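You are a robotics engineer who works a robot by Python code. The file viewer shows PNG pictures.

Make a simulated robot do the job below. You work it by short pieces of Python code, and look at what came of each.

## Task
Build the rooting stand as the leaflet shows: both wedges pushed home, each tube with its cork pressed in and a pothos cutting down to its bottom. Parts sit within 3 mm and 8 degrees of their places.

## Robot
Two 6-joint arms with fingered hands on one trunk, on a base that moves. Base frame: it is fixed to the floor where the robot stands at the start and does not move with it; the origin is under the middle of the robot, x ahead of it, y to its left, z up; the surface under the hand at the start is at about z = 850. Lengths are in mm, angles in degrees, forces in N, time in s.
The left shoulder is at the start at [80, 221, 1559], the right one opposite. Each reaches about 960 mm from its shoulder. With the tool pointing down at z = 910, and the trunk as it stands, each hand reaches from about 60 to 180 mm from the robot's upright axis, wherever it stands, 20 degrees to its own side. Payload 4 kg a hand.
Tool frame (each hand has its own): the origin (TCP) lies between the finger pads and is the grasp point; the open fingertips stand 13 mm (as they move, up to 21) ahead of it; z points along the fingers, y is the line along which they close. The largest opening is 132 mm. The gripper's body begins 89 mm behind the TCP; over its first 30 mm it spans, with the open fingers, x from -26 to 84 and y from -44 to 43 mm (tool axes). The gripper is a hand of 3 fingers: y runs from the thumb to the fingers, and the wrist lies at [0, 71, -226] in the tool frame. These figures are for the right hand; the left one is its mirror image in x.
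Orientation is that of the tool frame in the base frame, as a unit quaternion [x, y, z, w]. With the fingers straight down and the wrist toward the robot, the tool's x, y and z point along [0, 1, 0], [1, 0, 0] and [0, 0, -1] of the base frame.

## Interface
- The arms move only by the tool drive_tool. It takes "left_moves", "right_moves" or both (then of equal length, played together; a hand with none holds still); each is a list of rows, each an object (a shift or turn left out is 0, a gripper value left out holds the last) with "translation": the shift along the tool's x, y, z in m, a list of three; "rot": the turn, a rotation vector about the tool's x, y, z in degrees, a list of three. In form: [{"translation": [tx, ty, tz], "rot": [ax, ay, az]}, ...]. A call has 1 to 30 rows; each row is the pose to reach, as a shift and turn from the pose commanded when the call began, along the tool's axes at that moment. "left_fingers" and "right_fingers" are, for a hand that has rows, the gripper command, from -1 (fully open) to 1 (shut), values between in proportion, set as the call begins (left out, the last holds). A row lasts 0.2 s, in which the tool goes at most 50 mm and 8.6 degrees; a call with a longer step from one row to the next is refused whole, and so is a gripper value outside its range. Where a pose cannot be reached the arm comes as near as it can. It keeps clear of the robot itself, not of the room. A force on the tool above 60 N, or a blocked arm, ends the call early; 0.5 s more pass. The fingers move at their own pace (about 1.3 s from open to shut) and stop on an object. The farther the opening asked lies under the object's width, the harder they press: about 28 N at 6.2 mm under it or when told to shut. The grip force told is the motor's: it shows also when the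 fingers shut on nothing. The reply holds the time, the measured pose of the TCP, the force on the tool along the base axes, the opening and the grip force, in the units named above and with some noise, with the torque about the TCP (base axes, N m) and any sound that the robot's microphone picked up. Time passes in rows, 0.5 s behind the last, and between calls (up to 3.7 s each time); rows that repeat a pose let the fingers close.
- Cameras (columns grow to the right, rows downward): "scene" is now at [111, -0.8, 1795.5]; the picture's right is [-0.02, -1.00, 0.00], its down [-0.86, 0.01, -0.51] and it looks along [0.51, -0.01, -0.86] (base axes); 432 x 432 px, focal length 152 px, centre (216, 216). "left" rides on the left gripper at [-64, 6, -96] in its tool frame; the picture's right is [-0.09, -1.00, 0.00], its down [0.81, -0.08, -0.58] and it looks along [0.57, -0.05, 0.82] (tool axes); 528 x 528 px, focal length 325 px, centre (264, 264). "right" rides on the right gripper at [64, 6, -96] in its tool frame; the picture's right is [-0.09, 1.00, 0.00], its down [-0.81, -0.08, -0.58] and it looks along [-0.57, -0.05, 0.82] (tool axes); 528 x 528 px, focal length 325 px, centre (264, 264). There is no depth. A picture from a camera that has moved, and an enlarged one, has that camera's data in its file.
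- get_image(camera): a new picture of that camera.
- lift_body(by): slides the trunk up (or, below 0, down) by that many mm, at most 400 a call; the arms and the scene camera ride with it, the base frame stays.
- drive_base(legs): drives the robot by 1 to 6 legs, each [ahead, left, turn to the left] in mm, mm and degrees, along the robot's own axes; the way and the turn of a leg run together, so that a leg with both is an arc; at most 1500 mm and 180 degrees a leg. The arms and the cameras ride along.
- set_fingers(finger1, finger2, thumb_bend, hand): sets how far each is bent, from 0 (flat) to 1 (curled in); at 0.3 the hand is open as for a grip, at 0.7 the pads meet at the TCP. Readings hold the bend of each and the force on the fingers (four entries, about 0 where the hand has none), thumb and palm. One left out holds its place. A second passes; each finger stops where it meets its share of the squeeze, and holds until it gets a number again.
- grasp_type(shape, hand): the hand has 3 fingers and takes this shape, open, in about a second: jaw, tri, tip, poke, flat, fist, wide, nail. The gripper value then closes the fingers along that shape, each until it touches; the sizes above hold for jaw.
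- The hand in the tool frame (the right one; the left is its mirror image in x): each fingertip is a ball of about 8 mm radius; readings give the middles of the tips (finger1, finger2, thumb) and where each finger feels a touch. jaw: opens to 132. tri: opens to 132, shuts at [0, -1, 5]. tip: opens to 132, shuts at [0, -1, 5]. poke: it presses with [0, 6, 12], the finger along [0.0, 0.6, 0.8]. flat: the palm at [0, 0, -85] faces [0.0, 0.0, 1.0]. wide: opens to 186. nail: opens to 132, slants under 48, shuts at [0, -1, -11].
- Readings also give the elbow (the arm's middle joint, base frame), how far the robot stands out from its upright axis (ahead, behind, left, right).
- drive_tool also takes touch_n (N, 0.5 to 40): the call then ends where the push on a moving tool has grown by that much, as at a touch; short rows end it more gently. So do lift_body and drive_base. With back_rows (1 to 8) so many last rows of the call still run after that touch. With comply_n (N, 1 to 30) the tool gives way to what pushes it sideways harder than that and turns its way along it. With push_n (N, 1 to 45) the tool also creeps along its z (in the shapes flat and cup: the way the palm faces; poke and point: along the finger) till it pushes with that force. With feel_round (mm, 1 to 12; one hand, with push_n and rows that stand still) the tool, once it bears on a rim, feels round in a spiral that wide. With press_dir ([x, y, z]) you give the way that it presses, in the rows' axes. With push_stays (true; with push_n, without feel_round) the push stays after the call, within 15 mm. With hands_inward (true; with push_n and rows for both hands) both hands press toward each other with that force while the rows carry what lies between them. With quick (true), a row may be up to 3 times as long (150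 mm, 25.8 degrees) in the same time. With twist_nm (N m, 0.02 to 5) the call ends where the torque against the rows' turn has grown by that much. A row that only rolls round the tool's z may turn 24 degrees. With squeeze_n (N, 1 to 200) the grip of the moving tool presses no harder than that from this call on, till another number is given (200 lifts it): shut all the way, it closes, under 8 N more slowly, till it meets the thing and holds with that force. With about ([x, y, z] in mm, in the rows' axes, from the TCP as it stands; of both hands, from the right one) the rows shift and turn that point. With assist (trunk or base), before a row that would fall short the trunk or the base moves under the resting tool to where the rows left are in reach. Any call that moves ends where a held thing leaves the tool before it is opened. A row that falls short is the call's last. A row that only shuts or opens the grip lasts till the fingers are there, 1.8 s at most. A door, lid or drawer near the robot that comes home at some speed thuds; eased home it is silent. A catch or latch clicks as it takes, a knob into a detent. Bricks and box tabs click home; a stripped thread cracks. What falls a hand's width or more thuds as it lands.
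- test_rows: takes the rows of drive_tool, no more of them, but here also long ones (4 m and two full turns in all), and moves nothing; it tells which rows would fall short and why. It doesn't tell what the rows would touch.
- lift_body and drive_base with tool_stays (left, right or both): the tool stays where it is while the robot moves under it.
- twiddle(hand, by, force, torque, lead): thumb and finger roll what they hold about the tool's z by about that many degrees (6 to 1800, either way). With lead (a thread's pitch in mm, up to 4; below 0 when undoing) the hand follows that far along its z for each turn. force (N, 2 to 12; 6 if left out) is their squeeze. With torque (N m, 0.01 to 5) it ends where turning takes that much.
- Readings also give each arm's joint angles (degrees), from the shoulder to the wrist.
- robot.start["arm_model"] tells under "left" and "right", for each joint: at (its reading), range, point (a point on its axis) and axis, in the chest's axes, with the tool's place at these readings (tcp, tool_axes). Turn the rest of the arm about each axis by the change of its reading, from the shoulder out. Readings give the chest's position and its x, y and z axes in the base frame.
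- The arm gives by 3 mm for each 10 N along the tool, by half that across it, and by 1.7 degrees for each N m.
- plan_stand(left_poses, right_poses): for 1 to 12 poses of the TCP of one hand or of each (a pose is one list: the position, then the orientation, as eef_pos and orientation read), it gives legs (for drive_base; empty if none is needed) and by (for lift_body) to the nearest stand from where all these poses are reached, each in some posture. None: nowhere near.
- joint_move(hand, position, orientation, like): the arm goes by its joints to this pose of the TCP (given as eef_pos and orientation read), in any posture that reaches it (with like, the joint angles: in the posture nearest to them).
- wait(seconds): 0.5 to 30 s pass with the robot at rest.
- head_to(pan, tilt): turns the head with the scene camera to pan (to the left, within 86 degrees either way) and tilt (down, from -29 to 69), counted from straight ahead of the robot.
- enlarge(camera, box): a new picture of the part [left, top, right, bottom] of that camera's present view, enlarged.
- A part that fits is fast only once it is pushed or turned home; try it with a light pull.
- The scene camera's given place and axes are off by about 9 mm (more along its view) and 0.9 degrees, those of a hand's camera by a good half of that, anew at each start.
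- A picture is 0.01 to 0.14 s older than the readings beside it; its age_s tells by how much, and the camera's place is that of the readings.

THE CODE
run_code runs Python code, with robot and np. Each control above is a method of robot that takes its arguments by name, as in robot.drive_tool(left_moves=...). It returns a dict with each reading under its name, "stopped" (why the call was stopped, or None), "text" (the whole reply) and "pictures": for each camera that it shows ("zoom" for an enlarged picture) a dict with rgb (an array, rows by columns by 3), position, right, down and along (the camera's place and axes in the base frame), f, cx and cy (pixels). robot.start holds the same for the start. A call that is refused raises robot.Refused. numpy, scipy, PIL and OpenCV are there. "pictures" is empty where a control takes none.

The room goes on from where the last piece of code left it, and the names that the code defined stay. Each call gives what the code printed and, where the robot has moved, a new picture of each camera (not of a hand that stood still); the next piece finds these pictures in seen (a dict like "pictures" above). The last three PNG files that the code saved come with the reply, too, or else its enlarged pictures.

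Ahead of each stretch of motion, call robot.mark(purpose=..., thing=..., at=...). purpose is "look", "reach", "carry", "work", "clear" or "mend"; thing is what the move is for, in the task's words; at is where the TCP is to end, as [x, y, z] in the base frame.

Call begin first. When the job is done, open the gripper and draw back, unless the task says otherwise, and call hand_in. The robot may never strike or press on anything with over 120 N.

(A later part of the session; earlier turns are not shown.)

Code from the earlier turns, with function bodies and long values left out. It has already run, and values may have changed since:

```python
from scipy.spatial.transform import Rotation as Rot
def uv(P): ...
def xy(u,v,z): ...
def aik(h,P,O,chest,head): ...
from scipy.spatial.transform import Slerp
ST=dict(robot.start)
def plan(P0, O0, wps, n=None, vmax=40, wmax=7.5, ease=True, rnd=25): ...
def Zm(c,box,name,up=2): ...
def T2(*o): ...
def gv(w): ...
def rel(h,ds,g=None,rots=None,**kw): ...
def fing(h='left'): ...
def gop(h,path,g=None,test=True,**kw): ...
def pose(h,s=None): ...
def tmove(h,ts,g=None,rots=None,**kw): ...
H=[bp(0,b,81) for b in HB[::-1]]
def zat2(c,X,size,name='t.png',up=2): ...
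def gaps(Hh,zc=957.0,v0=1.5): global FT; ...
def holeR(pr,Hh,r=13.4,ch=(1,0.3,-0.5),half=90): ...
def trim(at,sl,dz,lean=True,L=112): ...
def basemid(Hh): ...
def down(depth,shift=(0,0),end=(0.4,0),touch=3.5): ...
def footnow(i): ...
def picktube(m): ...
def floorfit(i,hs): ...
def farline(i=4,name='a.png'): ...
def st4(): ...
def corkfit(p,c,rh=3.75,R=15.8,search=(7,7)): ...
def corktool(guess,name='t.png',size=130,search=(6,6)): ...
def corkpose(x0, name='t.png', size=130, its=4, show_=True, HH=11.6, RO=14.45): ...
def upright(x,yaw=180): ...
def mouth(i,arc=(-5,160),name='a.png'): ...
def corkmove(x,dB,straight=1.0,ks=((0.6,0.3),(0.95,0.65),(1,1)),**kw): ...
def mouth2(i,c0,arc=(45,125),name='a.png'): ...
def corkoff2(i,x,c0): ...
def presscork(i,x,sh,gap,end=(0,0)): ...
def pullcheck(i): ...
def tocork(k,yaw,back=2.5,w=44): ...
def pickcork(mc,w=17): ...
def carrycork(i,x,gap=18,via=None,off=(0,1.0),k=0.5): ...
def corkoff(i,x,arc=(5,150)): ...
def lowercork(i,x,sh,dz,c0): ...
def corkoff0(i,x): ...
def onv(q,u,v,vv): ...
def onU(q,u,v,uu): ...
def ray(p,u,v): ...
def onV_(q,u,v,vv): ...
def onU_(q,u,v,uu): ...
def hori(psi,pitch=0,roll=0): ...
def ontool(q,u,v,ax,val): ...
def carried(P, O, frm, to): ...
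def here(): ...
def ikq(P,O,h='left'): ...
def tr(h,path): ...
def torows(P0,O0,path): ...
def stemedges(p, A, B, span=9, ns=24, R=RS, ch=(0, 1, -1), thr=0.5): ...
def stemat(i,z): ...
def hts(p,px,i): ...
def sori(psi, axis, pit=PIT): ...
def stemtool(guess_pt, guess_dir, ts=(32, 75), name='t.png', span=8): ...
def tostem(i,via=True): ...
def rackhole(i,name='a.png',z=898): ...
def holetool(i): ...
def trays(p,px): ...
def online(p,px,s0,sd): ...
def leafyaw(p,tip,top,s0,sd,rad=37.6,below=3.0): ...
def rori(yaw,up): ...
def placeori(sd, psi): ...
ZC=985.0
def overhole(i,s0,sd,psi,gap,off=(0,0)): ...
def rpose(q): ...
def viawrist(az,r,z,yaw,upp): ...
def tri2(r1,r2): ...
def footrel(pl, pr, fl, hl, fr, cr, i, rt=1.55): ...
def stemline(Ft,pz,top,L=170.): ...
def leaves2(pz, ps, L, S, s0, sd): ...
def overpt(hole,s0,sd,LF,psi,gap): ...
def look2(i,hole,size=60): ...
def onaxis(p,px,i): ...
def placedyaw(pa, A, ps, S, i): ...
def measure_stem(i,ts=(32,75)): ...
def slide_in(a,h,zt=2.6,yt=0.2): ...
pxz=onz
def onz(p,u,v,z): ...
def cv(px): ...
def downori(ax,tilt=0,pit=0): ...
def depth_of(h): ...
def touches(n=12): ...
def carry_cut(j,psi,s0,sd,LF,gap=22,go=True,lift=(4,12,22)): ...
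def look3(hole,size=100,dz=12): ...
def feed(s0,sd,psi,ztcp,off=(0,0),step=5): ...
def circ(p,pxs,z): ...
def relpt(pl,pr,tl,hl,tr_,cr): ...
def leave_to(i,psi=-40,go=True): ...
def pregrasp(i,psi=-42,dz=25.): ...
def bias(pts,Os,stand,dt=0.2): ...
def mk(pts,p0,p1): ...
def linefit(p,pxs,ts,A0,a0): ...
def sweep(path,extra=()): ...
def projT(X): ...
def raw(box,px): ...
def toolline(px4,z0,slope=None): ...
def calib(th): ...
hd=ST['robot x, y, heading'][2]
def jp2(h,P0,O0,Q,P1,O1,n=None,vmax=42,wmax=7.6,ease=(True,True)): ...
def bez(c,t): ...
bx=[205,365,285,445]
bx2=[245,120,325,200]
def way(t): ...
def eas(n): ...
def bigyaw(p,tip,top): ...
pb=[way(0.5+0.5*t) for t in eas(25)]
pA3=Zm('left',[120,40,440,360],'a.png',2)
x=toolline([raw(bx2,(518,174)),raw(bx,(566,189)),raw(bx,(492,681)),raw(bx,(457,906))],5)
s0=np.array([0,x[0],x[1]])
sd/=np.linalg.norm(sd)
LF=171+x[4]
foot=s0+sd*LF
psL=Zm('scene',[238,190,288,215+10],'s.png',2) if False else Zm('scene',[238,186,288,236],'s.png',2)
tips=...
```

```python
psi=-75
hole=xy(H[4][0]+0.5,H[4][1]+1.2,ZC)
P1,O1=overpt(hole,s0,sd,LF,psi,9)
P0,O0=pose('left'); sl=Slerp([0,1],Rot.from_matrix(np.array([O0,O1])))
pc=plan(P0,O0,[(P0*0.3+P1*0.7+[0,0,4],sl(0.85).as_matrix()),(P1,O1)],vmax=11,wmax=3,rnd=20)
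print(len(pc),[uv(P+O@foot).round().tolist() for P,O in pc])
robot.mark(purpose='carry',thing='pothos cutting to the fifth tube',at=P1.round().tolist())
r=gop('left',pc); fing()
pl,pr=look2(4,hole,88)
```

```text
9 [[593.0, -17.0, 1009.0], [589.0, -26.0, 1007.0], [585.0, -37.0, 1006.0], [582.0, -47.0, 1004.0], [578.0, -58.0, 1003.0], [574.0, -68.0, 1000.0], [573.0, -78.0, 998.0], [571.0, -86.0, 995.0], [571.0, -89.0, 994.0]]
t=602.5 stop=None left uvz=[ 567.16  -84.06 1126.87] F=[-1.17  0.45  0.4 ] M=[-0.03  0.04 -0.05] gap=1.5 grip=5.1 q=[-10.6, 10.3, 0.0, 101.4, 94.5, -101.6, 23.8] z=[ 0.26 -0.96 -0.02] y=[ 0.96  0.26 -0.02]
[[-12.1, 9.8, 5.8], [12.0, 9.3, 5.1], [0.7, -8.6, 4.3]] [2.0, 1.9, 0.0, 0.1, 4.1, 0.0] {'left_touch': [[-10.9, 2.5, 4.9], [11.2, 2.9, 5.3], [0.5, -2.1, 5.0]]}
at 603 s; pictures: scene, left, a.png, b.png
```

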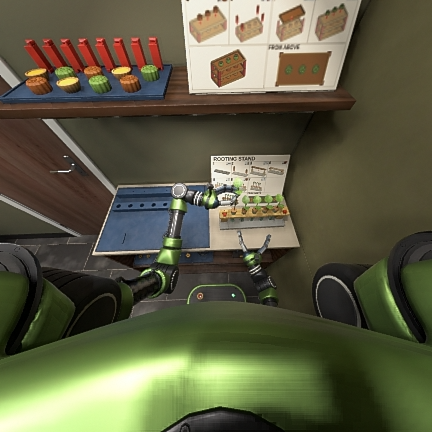

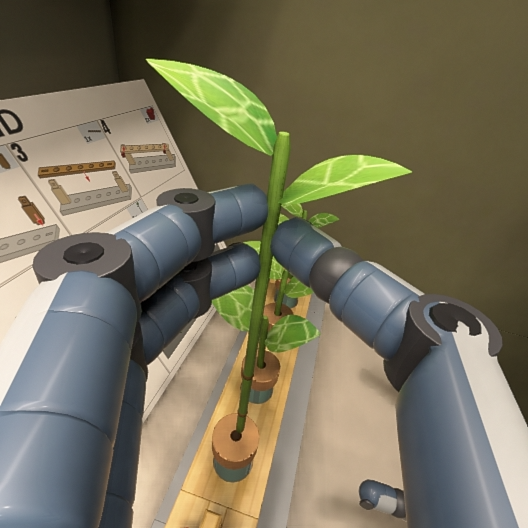

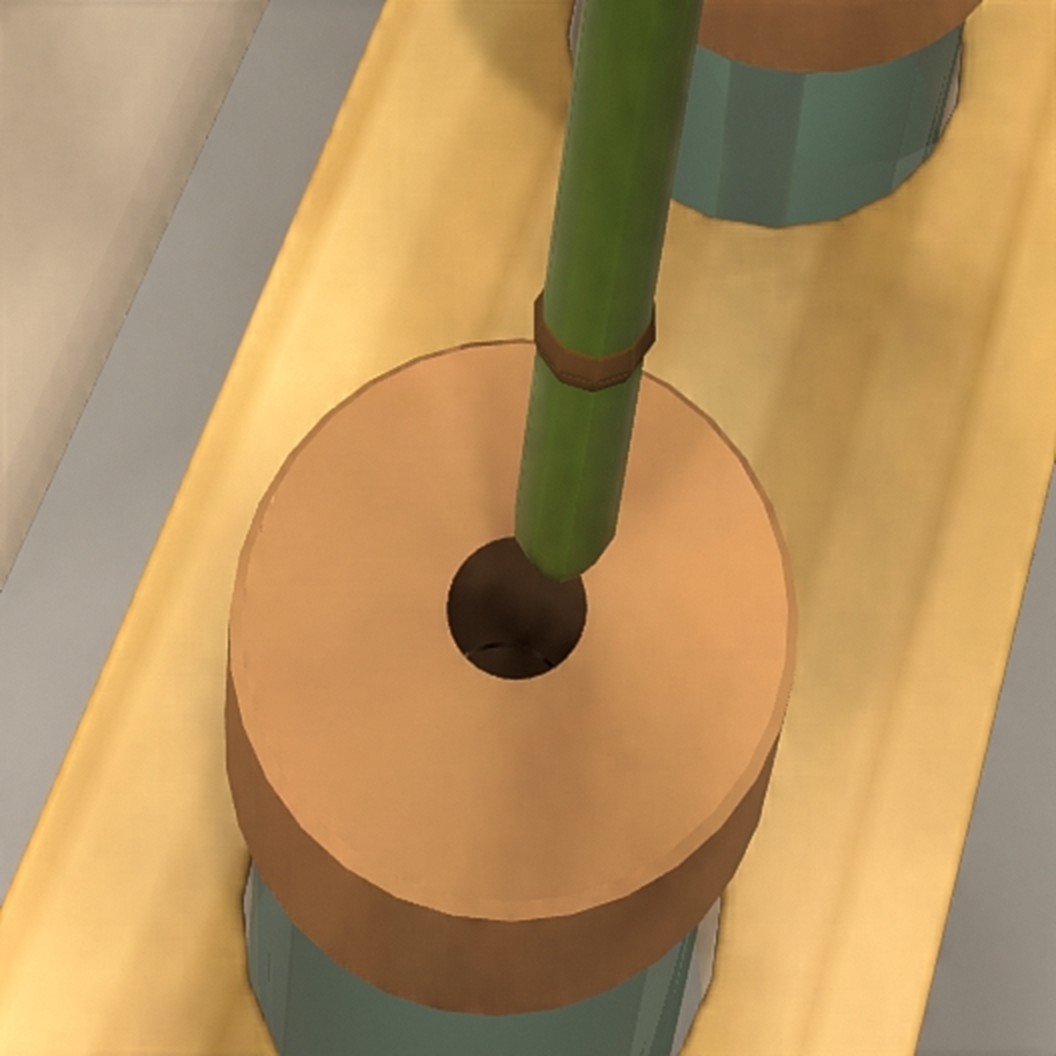

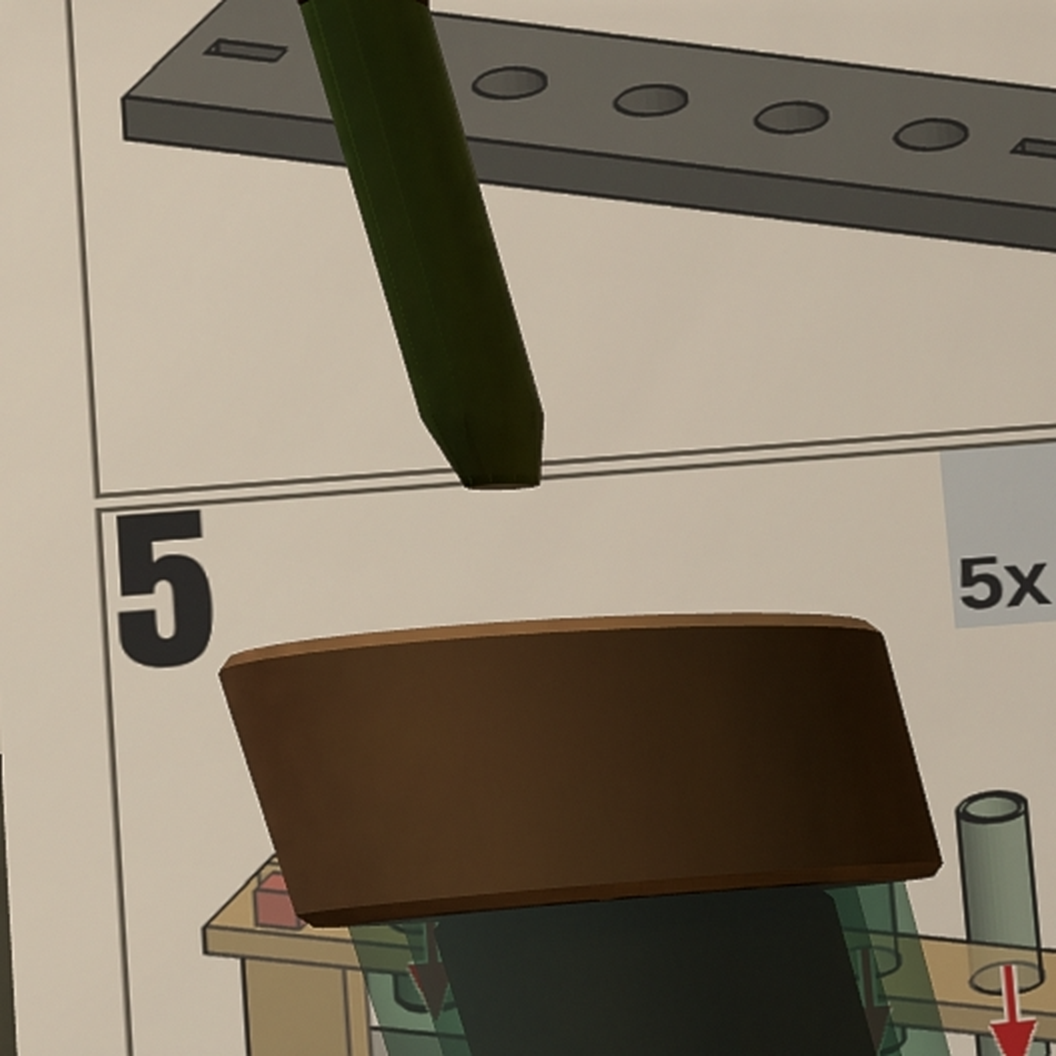

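```python
hA,F,Ft=footrel(pl,pr,(559,581),(517,608),(503,486),(549,638),4)
print(foot)
```

```text
hole [570.56 -88.11 985.  ] foot [568.83 -88.42 991.53] miss 0.15 right cam off 0.18
hole-foot [ 1.73  0.31 -6.53] foot in tool [135.17   3.22   7.44]
[134.04   3.02   6.71]
at 603 s; pictures: none, as the robot has not moved
```

```python
r=rel('left',[(0.9,0.15,-1.9),(1.75,0.3,-3.8)]); fing()
pl,pr=look2(4,hole,88)
```

```text
t=603.3 stop=None left uvz=[ 570.49  -85.49 1122.01] F=[ 0.11 -0.09 -1.1 ] M=[-0.01  0.03  0.02] gap=1.5 grip=4.8 q=[-10.6, 10.5, 0.0, 100.4, 94.4, -101.6, 22.9] z=[ 0.26 -0.97 -0.02] y=[ 0.97  0.26 -0.02]
[[-12.1, 9.8, 5.8], [12.0, 9.3, 5.1], [0.7, -8.6, 4.3]] [2.1, 1.8, 0.0, 0.0, 4.0, 0.0] {'left_touch': [[-11.6, 2.6, 5.6], [11.5, 3.1, 5.5], [-0.3, -2.1, 4.8]]}
at 603 s; pictures: scene, left, a.png, b.png
```

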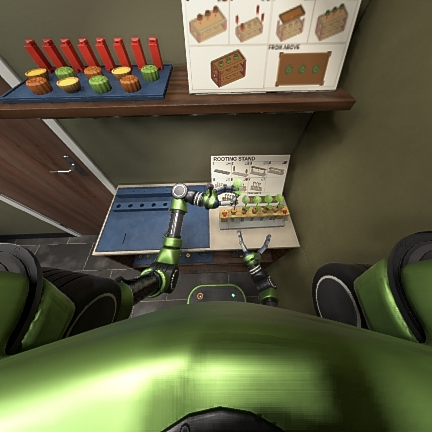

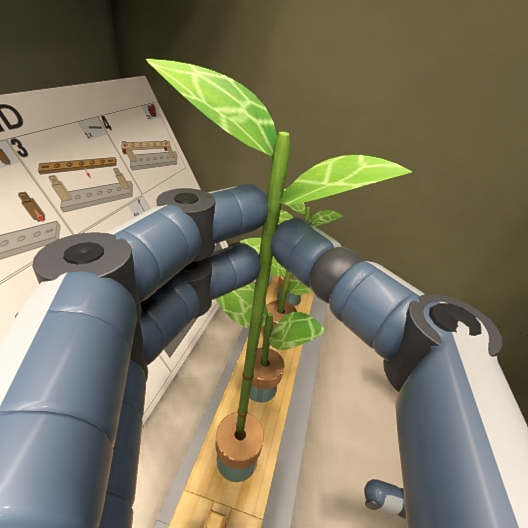

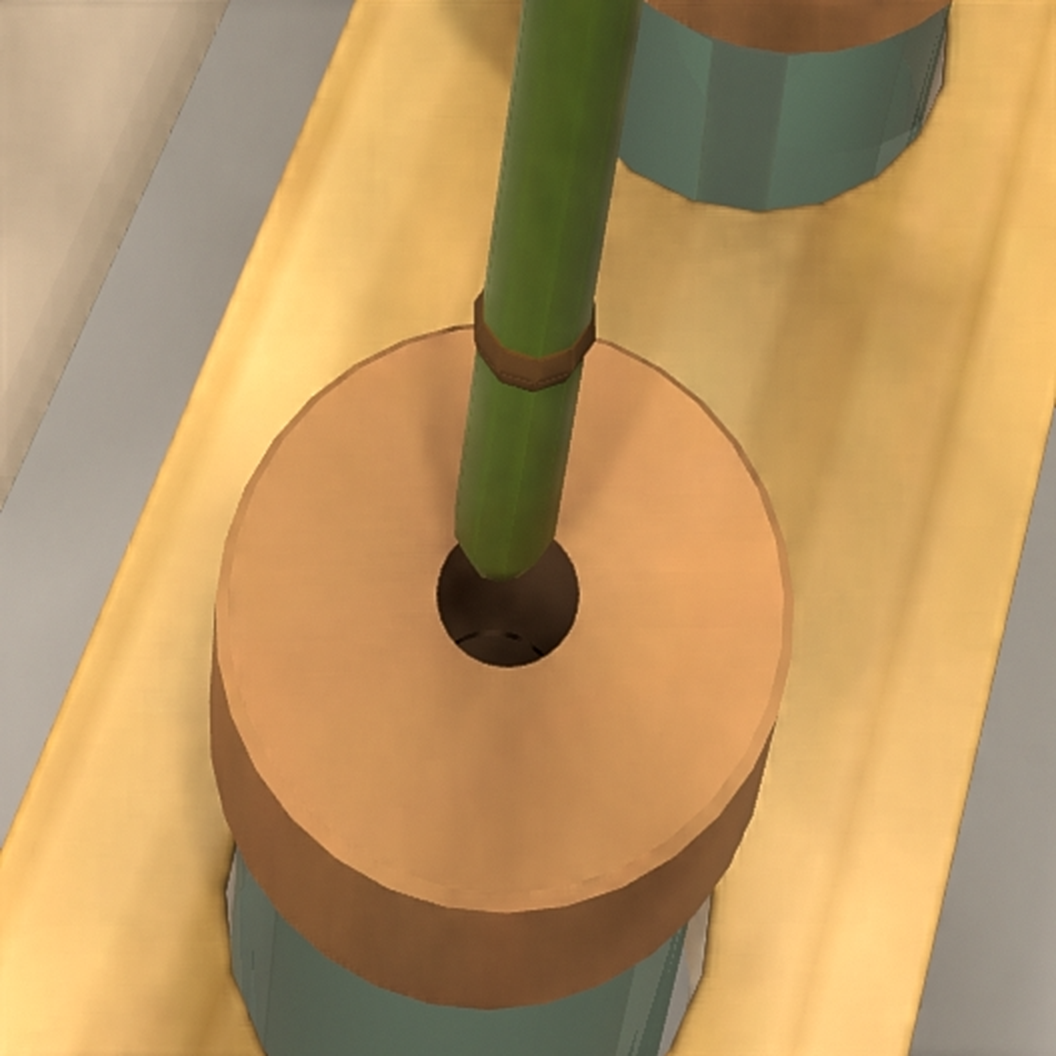

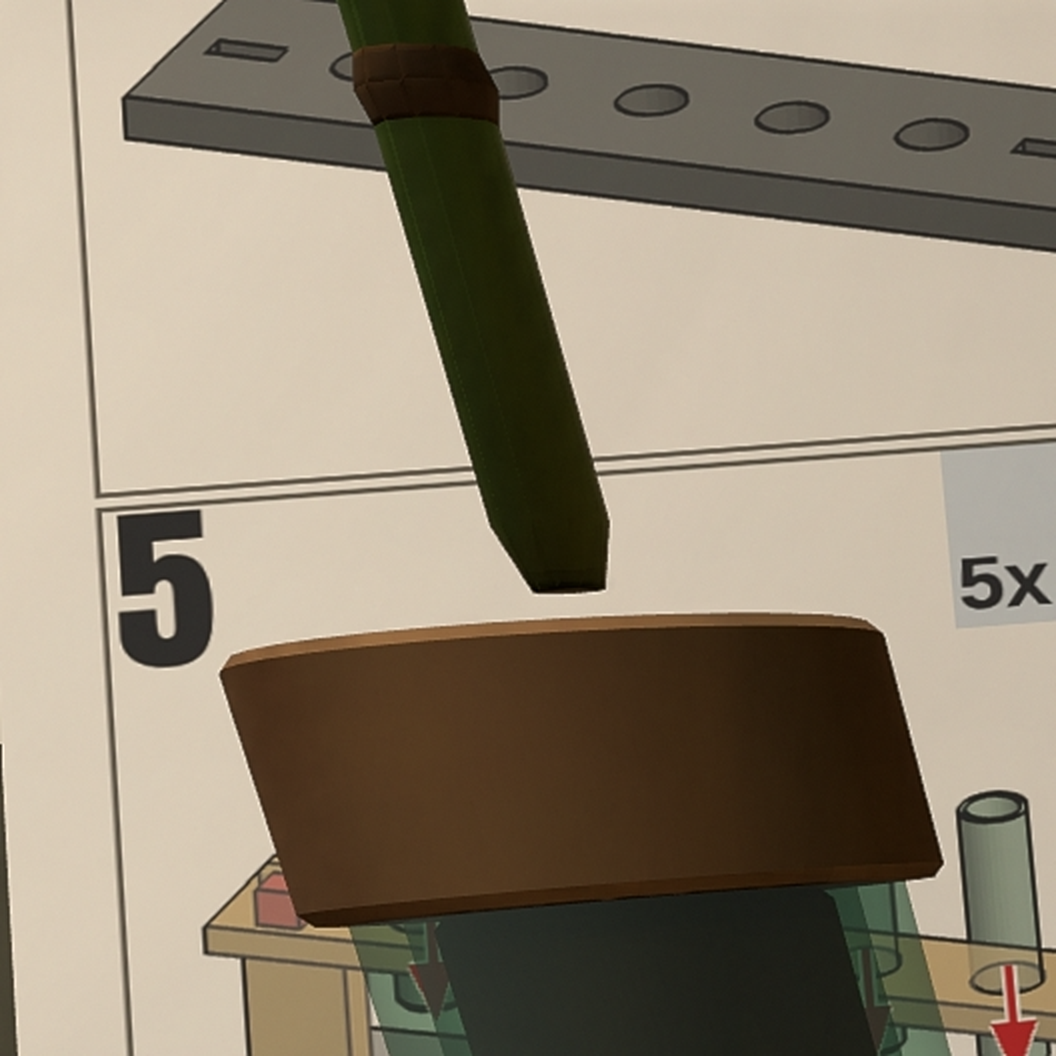

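```python
hA,F,Ft=footrel(pl,pr,(498,581),(508,595),(570,590),(550,638),4)
P0,O0=pose('left'); print(uv(O0@sd).round(4))
```

```text
hole [571.39 -88.69 985.  ] foot [572.32 -89.7  987.03] miss 0.24 right cam off 0.08
hole-foot [-0.93  1.01 -2.03] foot in tool [134.82   3.28   7.26]
[-0. -0. -1.]
at 603 s; pictures: none, as the robot has not moved
```

```python
P0,O0=pose('left'); D=P0[2]-1025
ds=[(-0.8,0.85,-0.8),(-0.9,0.95,-3.5)]+[(-0.9,0.95,-z) for z in np.linspace(3.5,D,20)[1:]]
robot.mark(purpose='work',thing='pothos cutting, feed it through the cork of the fifth tube',at=(P0+xy(-0.9,0.95,-D)).round().tolist())
r=rel('left',ds,touch_n=2.5); fing()
pl=zat2('left',hole+[0,0,5],150,'a.png',2)
pr=Zm('right',[0,40,280,320],'b.png',2)
```

```text
t=608.0 stop=None left uvz=[ 570.97  -84.42 1026.42] F=[ 0.53  0.57 -0.1 ] M=[-0.01 -0.01  0.  ] gap=1.5 grip=4.4 q=[-10.5, 8.8, 0.0, 86.4, 91.0, -102.5, 6.9] z=[ 0.26 -0.97 -0.02] y=[ 0.97  0.26 -0.02]
[[-12.1, 9.8, 5.8], [12.0, 9.3, 5.1], [0.7, -8.6, 4.3]] [2.0, 1.9, 0.0, 0.0, 4.0, 0.1] {'left_touch': [[-10.1, 3.5, 4.9], [12.3, 3.7, 5.1], [-0.7, -2.0, 5.0]]}
at 608 s; pictures: scene, left, a.png, b.png
```

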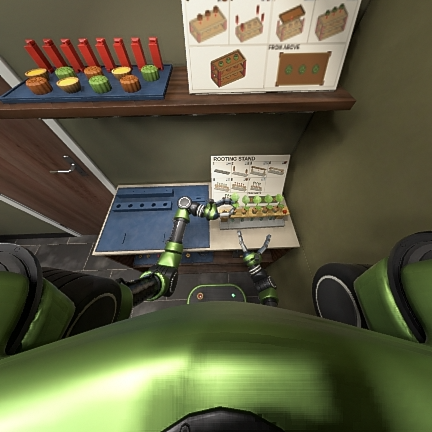

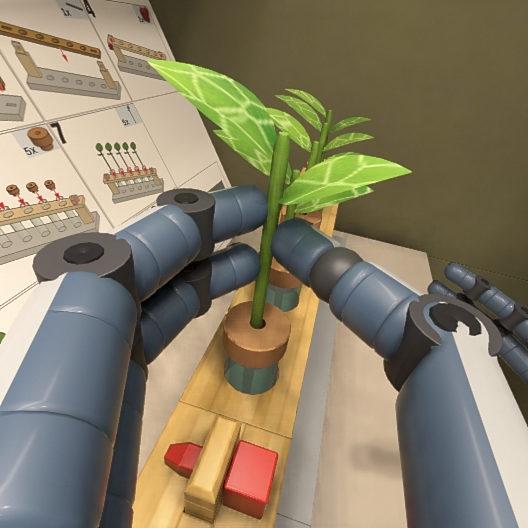

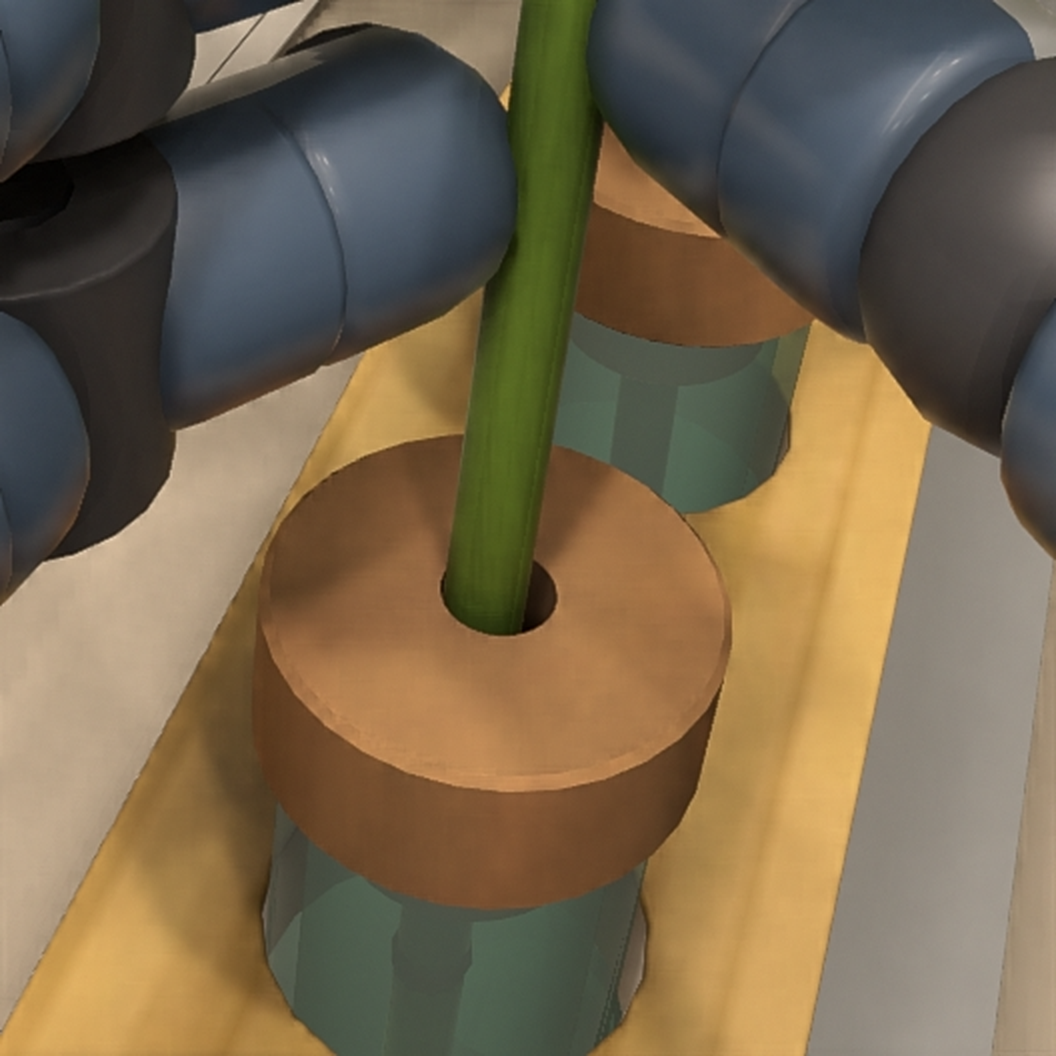

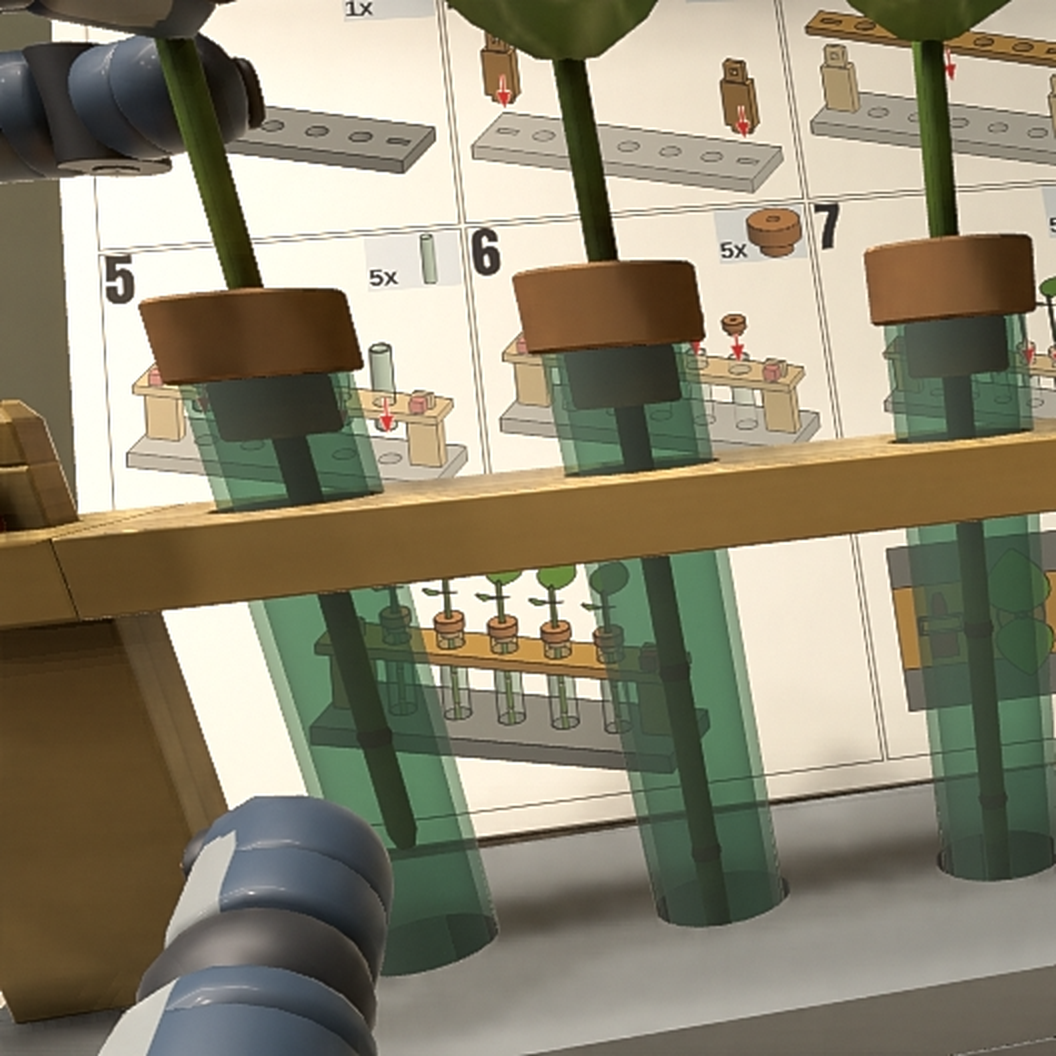

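```python
P0,O0=pose('left'); D=P0[2]-1006.3
r=rel('left',[(-0.7*min(1,z/10),0,-z) for z in (5,10,14,17,18.8,D)],touch_n=2); fing()
pl=Zm('left',[100,40,460,400],'a.png',2)
pr=Zm('right',[0,40,280,320],'b.png',2)
```

```text
t=609.6 stop=None left uvz=[ 571.32  -83.83 1005.95] F=[-1.18  0.55 -0.3 ] M=[-0.    0.01  0.01] gap=1.5 grip=4.6 q=[-10.4, 8.9, 0.0, 82.9, 90.3, -102.6, 3.4] z=[ 0.26 -0.97 -0.02] y=[ 0.97  0.26 -0.02]
[[-12.1, 9.8, 5.8], [12.0, 9.3, 5.1], [0.7, -8.6, 4.3]] [2.1, 2.0, 0.0, 0.0, 4.0, 0.0] {'left_touch': [[-10.8, 2.7, 4.9], [11.9, 3.6, 5.0], [-0.2, -1.8, 5.3]]}
at 610 s; pictures: scene, left, a.png, b.png
```

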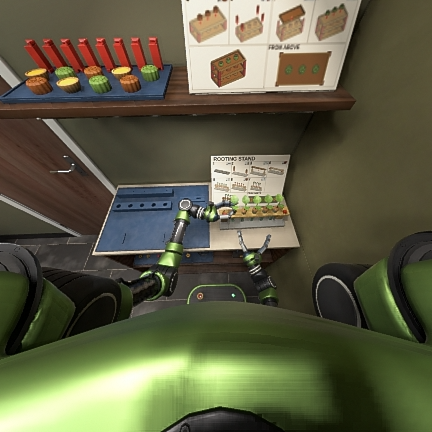

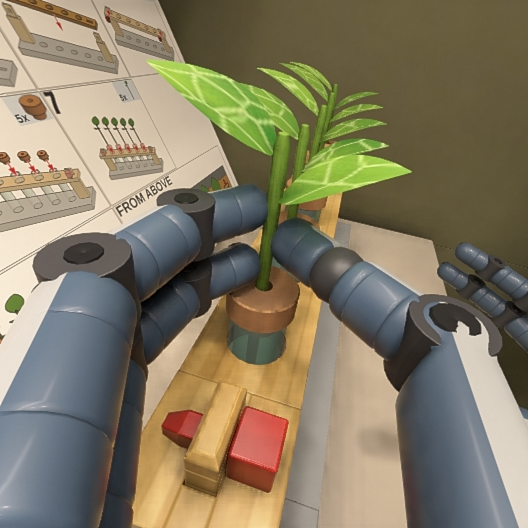

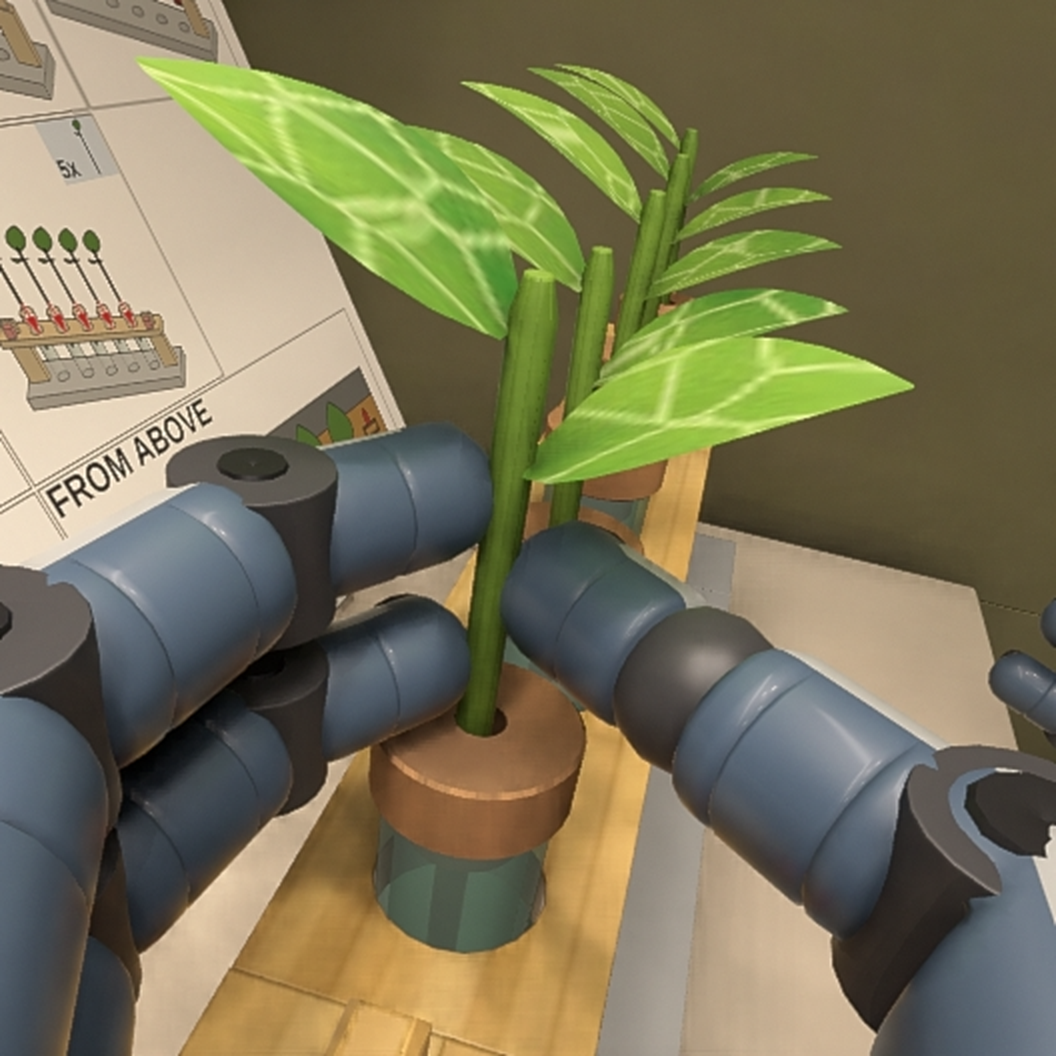

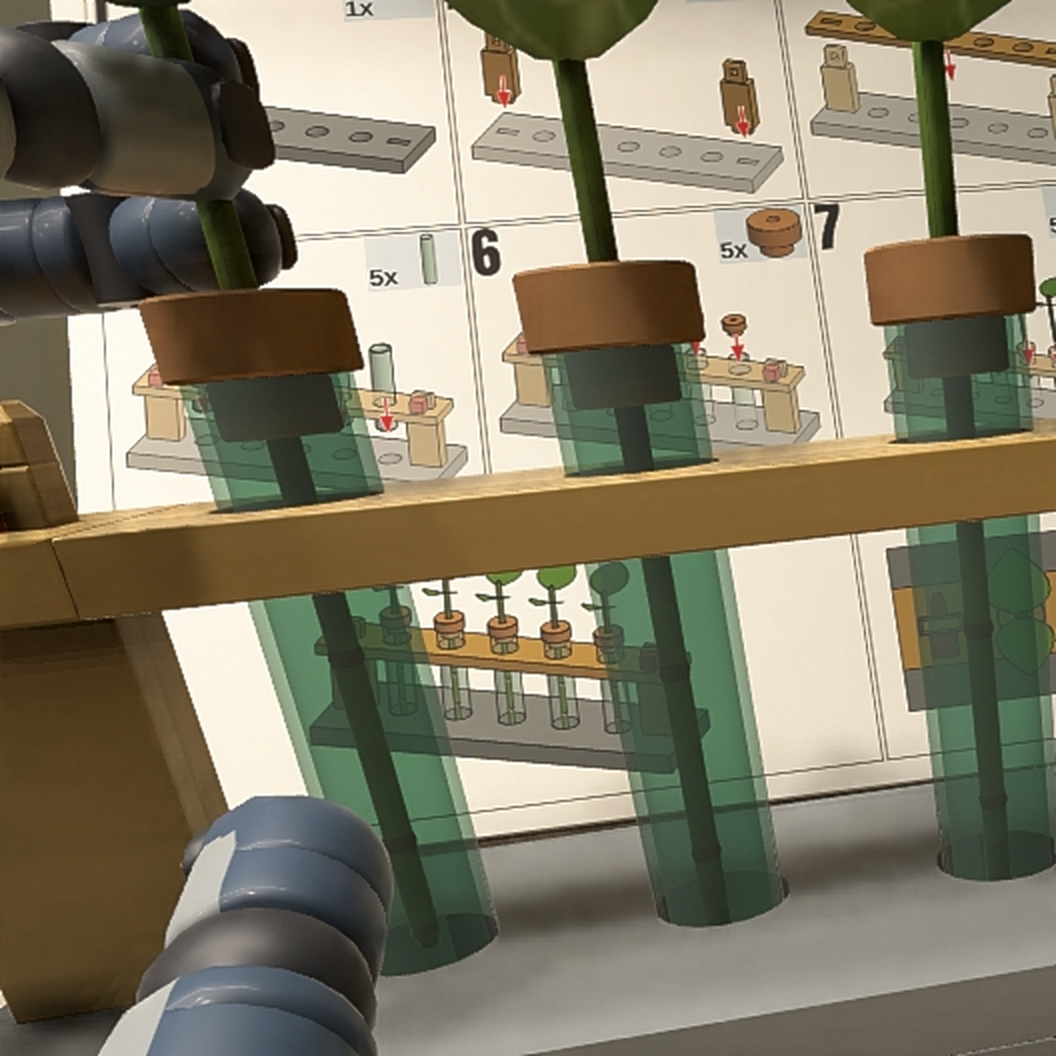

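```python
P0,O0=pose('left')
robot.mark(purpose='clear',thing='pothos cutting in the fifth tube',at=(P0-O0[:,2]*78+[0,0,15]).round().tolist())
r=tmove('left',[(0,0,0)],g=gv(27)); fing()
pl=Zm('left',[100,40,460,400],'a.png',2)
pr=Zm('right',[0,40,280,320],'b.png',2)
```

```text
t=610.8 stop=None left uvz=[ 571.27  -83.7  1005.8 ] F=[-0.07  0.5  -0.4 ] M=[ 0.03  0.01 -0.01] gap=25.7 grip=0.0 q=[-10.4, 8.9, 0.0, 82.9, 90.2, -102.6, 3.4] z=[ 0.26 -0.97 -0.02] y=[ 0.97  0.26 -0.02]
[[-12.2, 21.4, 6.3], [12.3, 21.1, 4.9], [0.5, -21.2, 3.9]] [0.0, 0.0, 0.1, 0.1, 0.1, 0.0] {'left_touch': [[-10.8, 2.7, 4.9], [11.9, 3.6, 5.0], [-0.2, -1.8, 5.3]]}
at 611 s; pictures: scene, left, a.png, b.png
```

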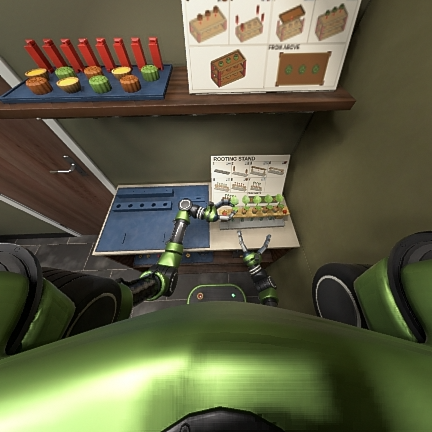

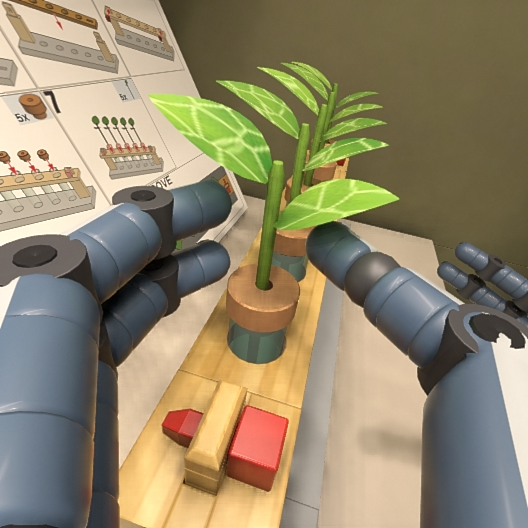

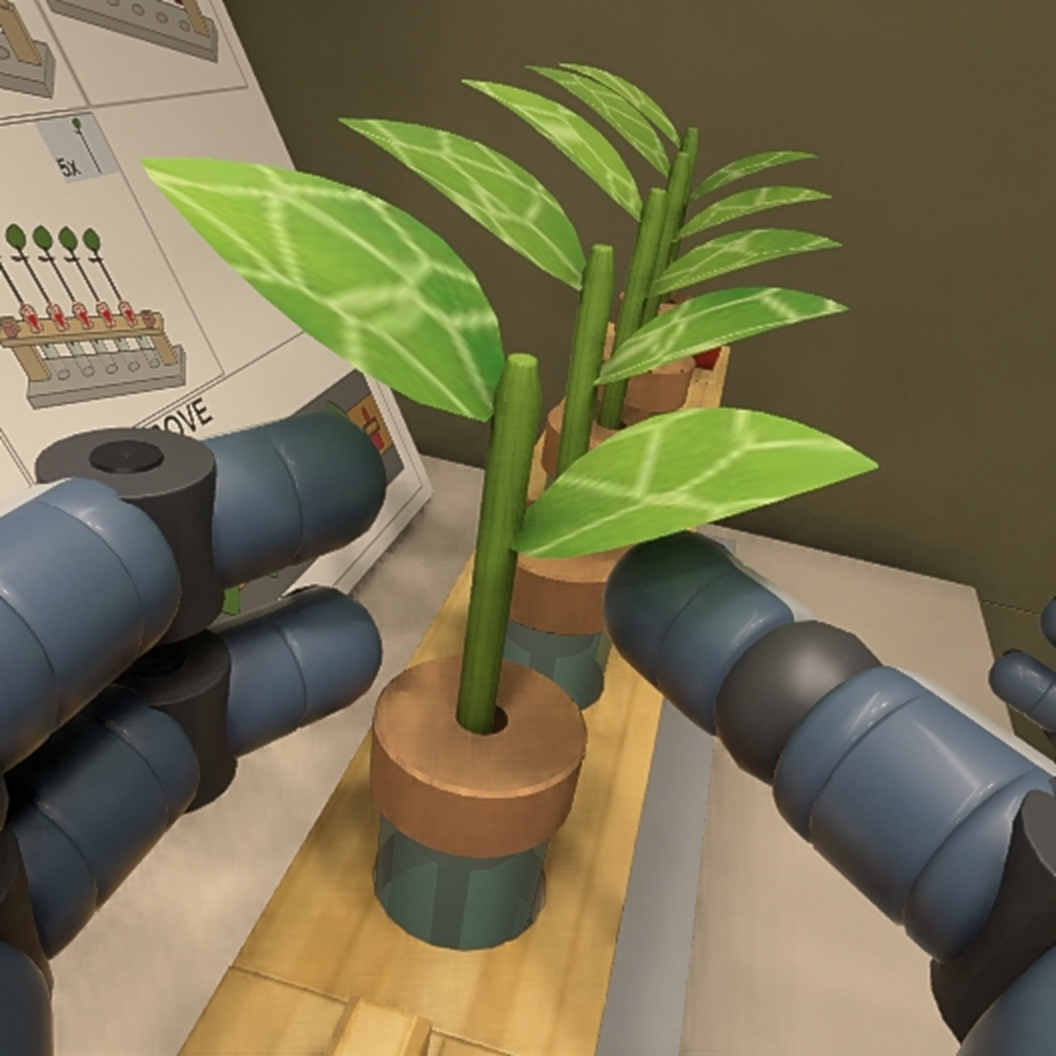

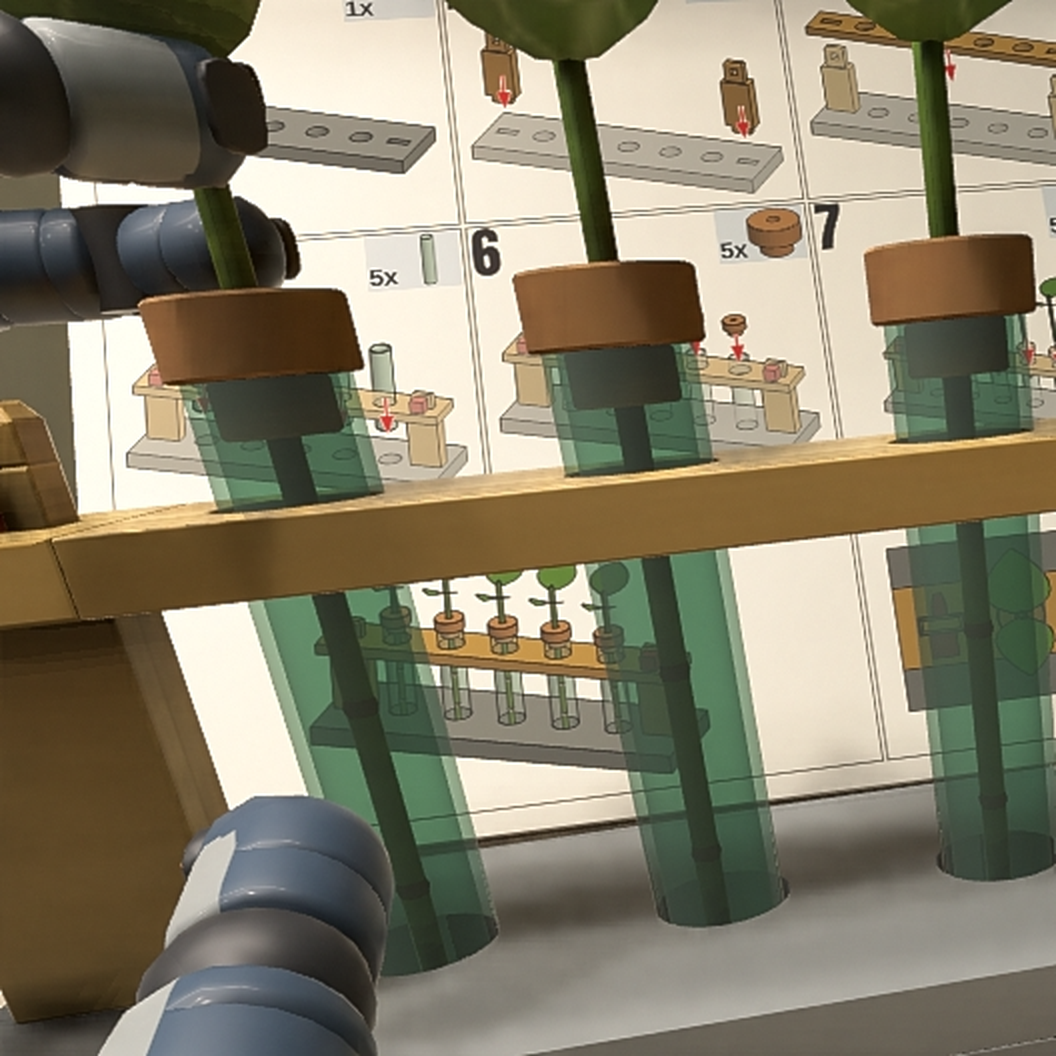

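```python
print('A nodes',onaxis(pr,(413,890),4),onaxis(pr,(360,708),4),'top',onaxis(pl,(522,359),4),'hole',onaxis(pl,(482,718),4))
P0,O0=pose('left'); hz=O0[:,2]*[1,1,0]; hz/=np.linalg.norm(hz)
Oe=hori(-70); Pe=xy(487,10,1030)
wd=[(P0-hz*d+[0,0,z],O0) for d,z in zip((2,9,24,45,66),(1,2.5,4.5,7,11))]
Pw=wd[-1][0]; sl=Slerp([0,1],Rot.from_matrix(np.array([O0,Oe])))
ctrl=np.array([Pw,Pw-hz*25+[0,0,5],Pe+xy(25,2,0),Pe])
path=wd+[(bez(ctrl,t),sl(t).as_matrix()) for t in (0.27,0.53,0.77,0.93,1.0)]
print([uv(P).round().tolist() for P,O in path]); print(aik('left',Pe,Oe,ST['chest position'],hd)[0][0].round())
robot.mark(purpose='clear',thing='pothos cutting in the fifth tube',at=Pe.round().tolist())
r=gop('left',path,g=-1)
```

```text
A nodes [569.8 -89.3 883. ] [569.7 -89.2 918.4] top [ 574.3  -89.8 1033.2] hole [572.6 -90.2 983.8]
[[571.0, -82.0, 1007.0], [569.0, -75.0, 1008.0], [565.0, -61.0, 1010.0], [560.0, -40.0, 1013.0], [554.0, -20.0, 1017.0], [543.0, -4.0, 1021.0], [525.0, 6.0, 1026.0], [505.0, 10.0, 1029.0], [492.0, 10.0, 1030.0], [487.0, 10.0, 1030.0]]
[   3.   -8.    0.  105.   93. -111.    7.]
t=613.2 stop=None left uvz=[ 484.77    8.78 1030.5 ] F=[ 0.44 -0.25 -0.7 ] M=[-0.02  0.02 -0.02] gap=131.0 grip=0.0 q=[1.9, -8.9, 0.0, 106.3, 92.4, -109.8, 7.6] z=[ 0.34 -0.94 -0.  ] y=[0.94 0.34 0.  ]
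at 613 s; pictures: scene, left
```

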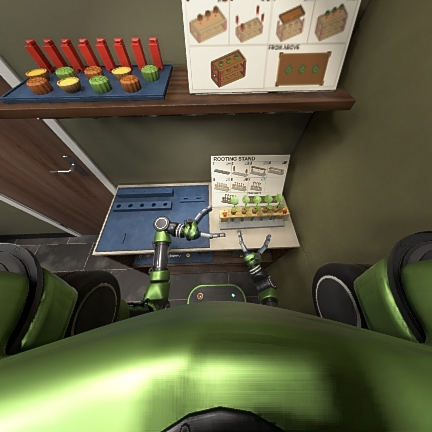

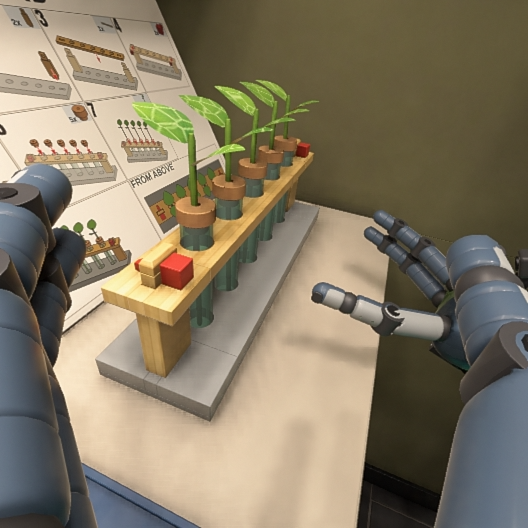

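```python
bL1=[175,245,265,335]; bL0=[225,185,305,265]
pL1=Zm('left',bL1,'a.png',2); pL0=Zm('left',bL0,'b.png',2)
bR=[230,120,450,340]
pR=Zm('right',bR,'c.png',2)
```

```text
at 613 s; pictures: a.png, b.png, c.png
```

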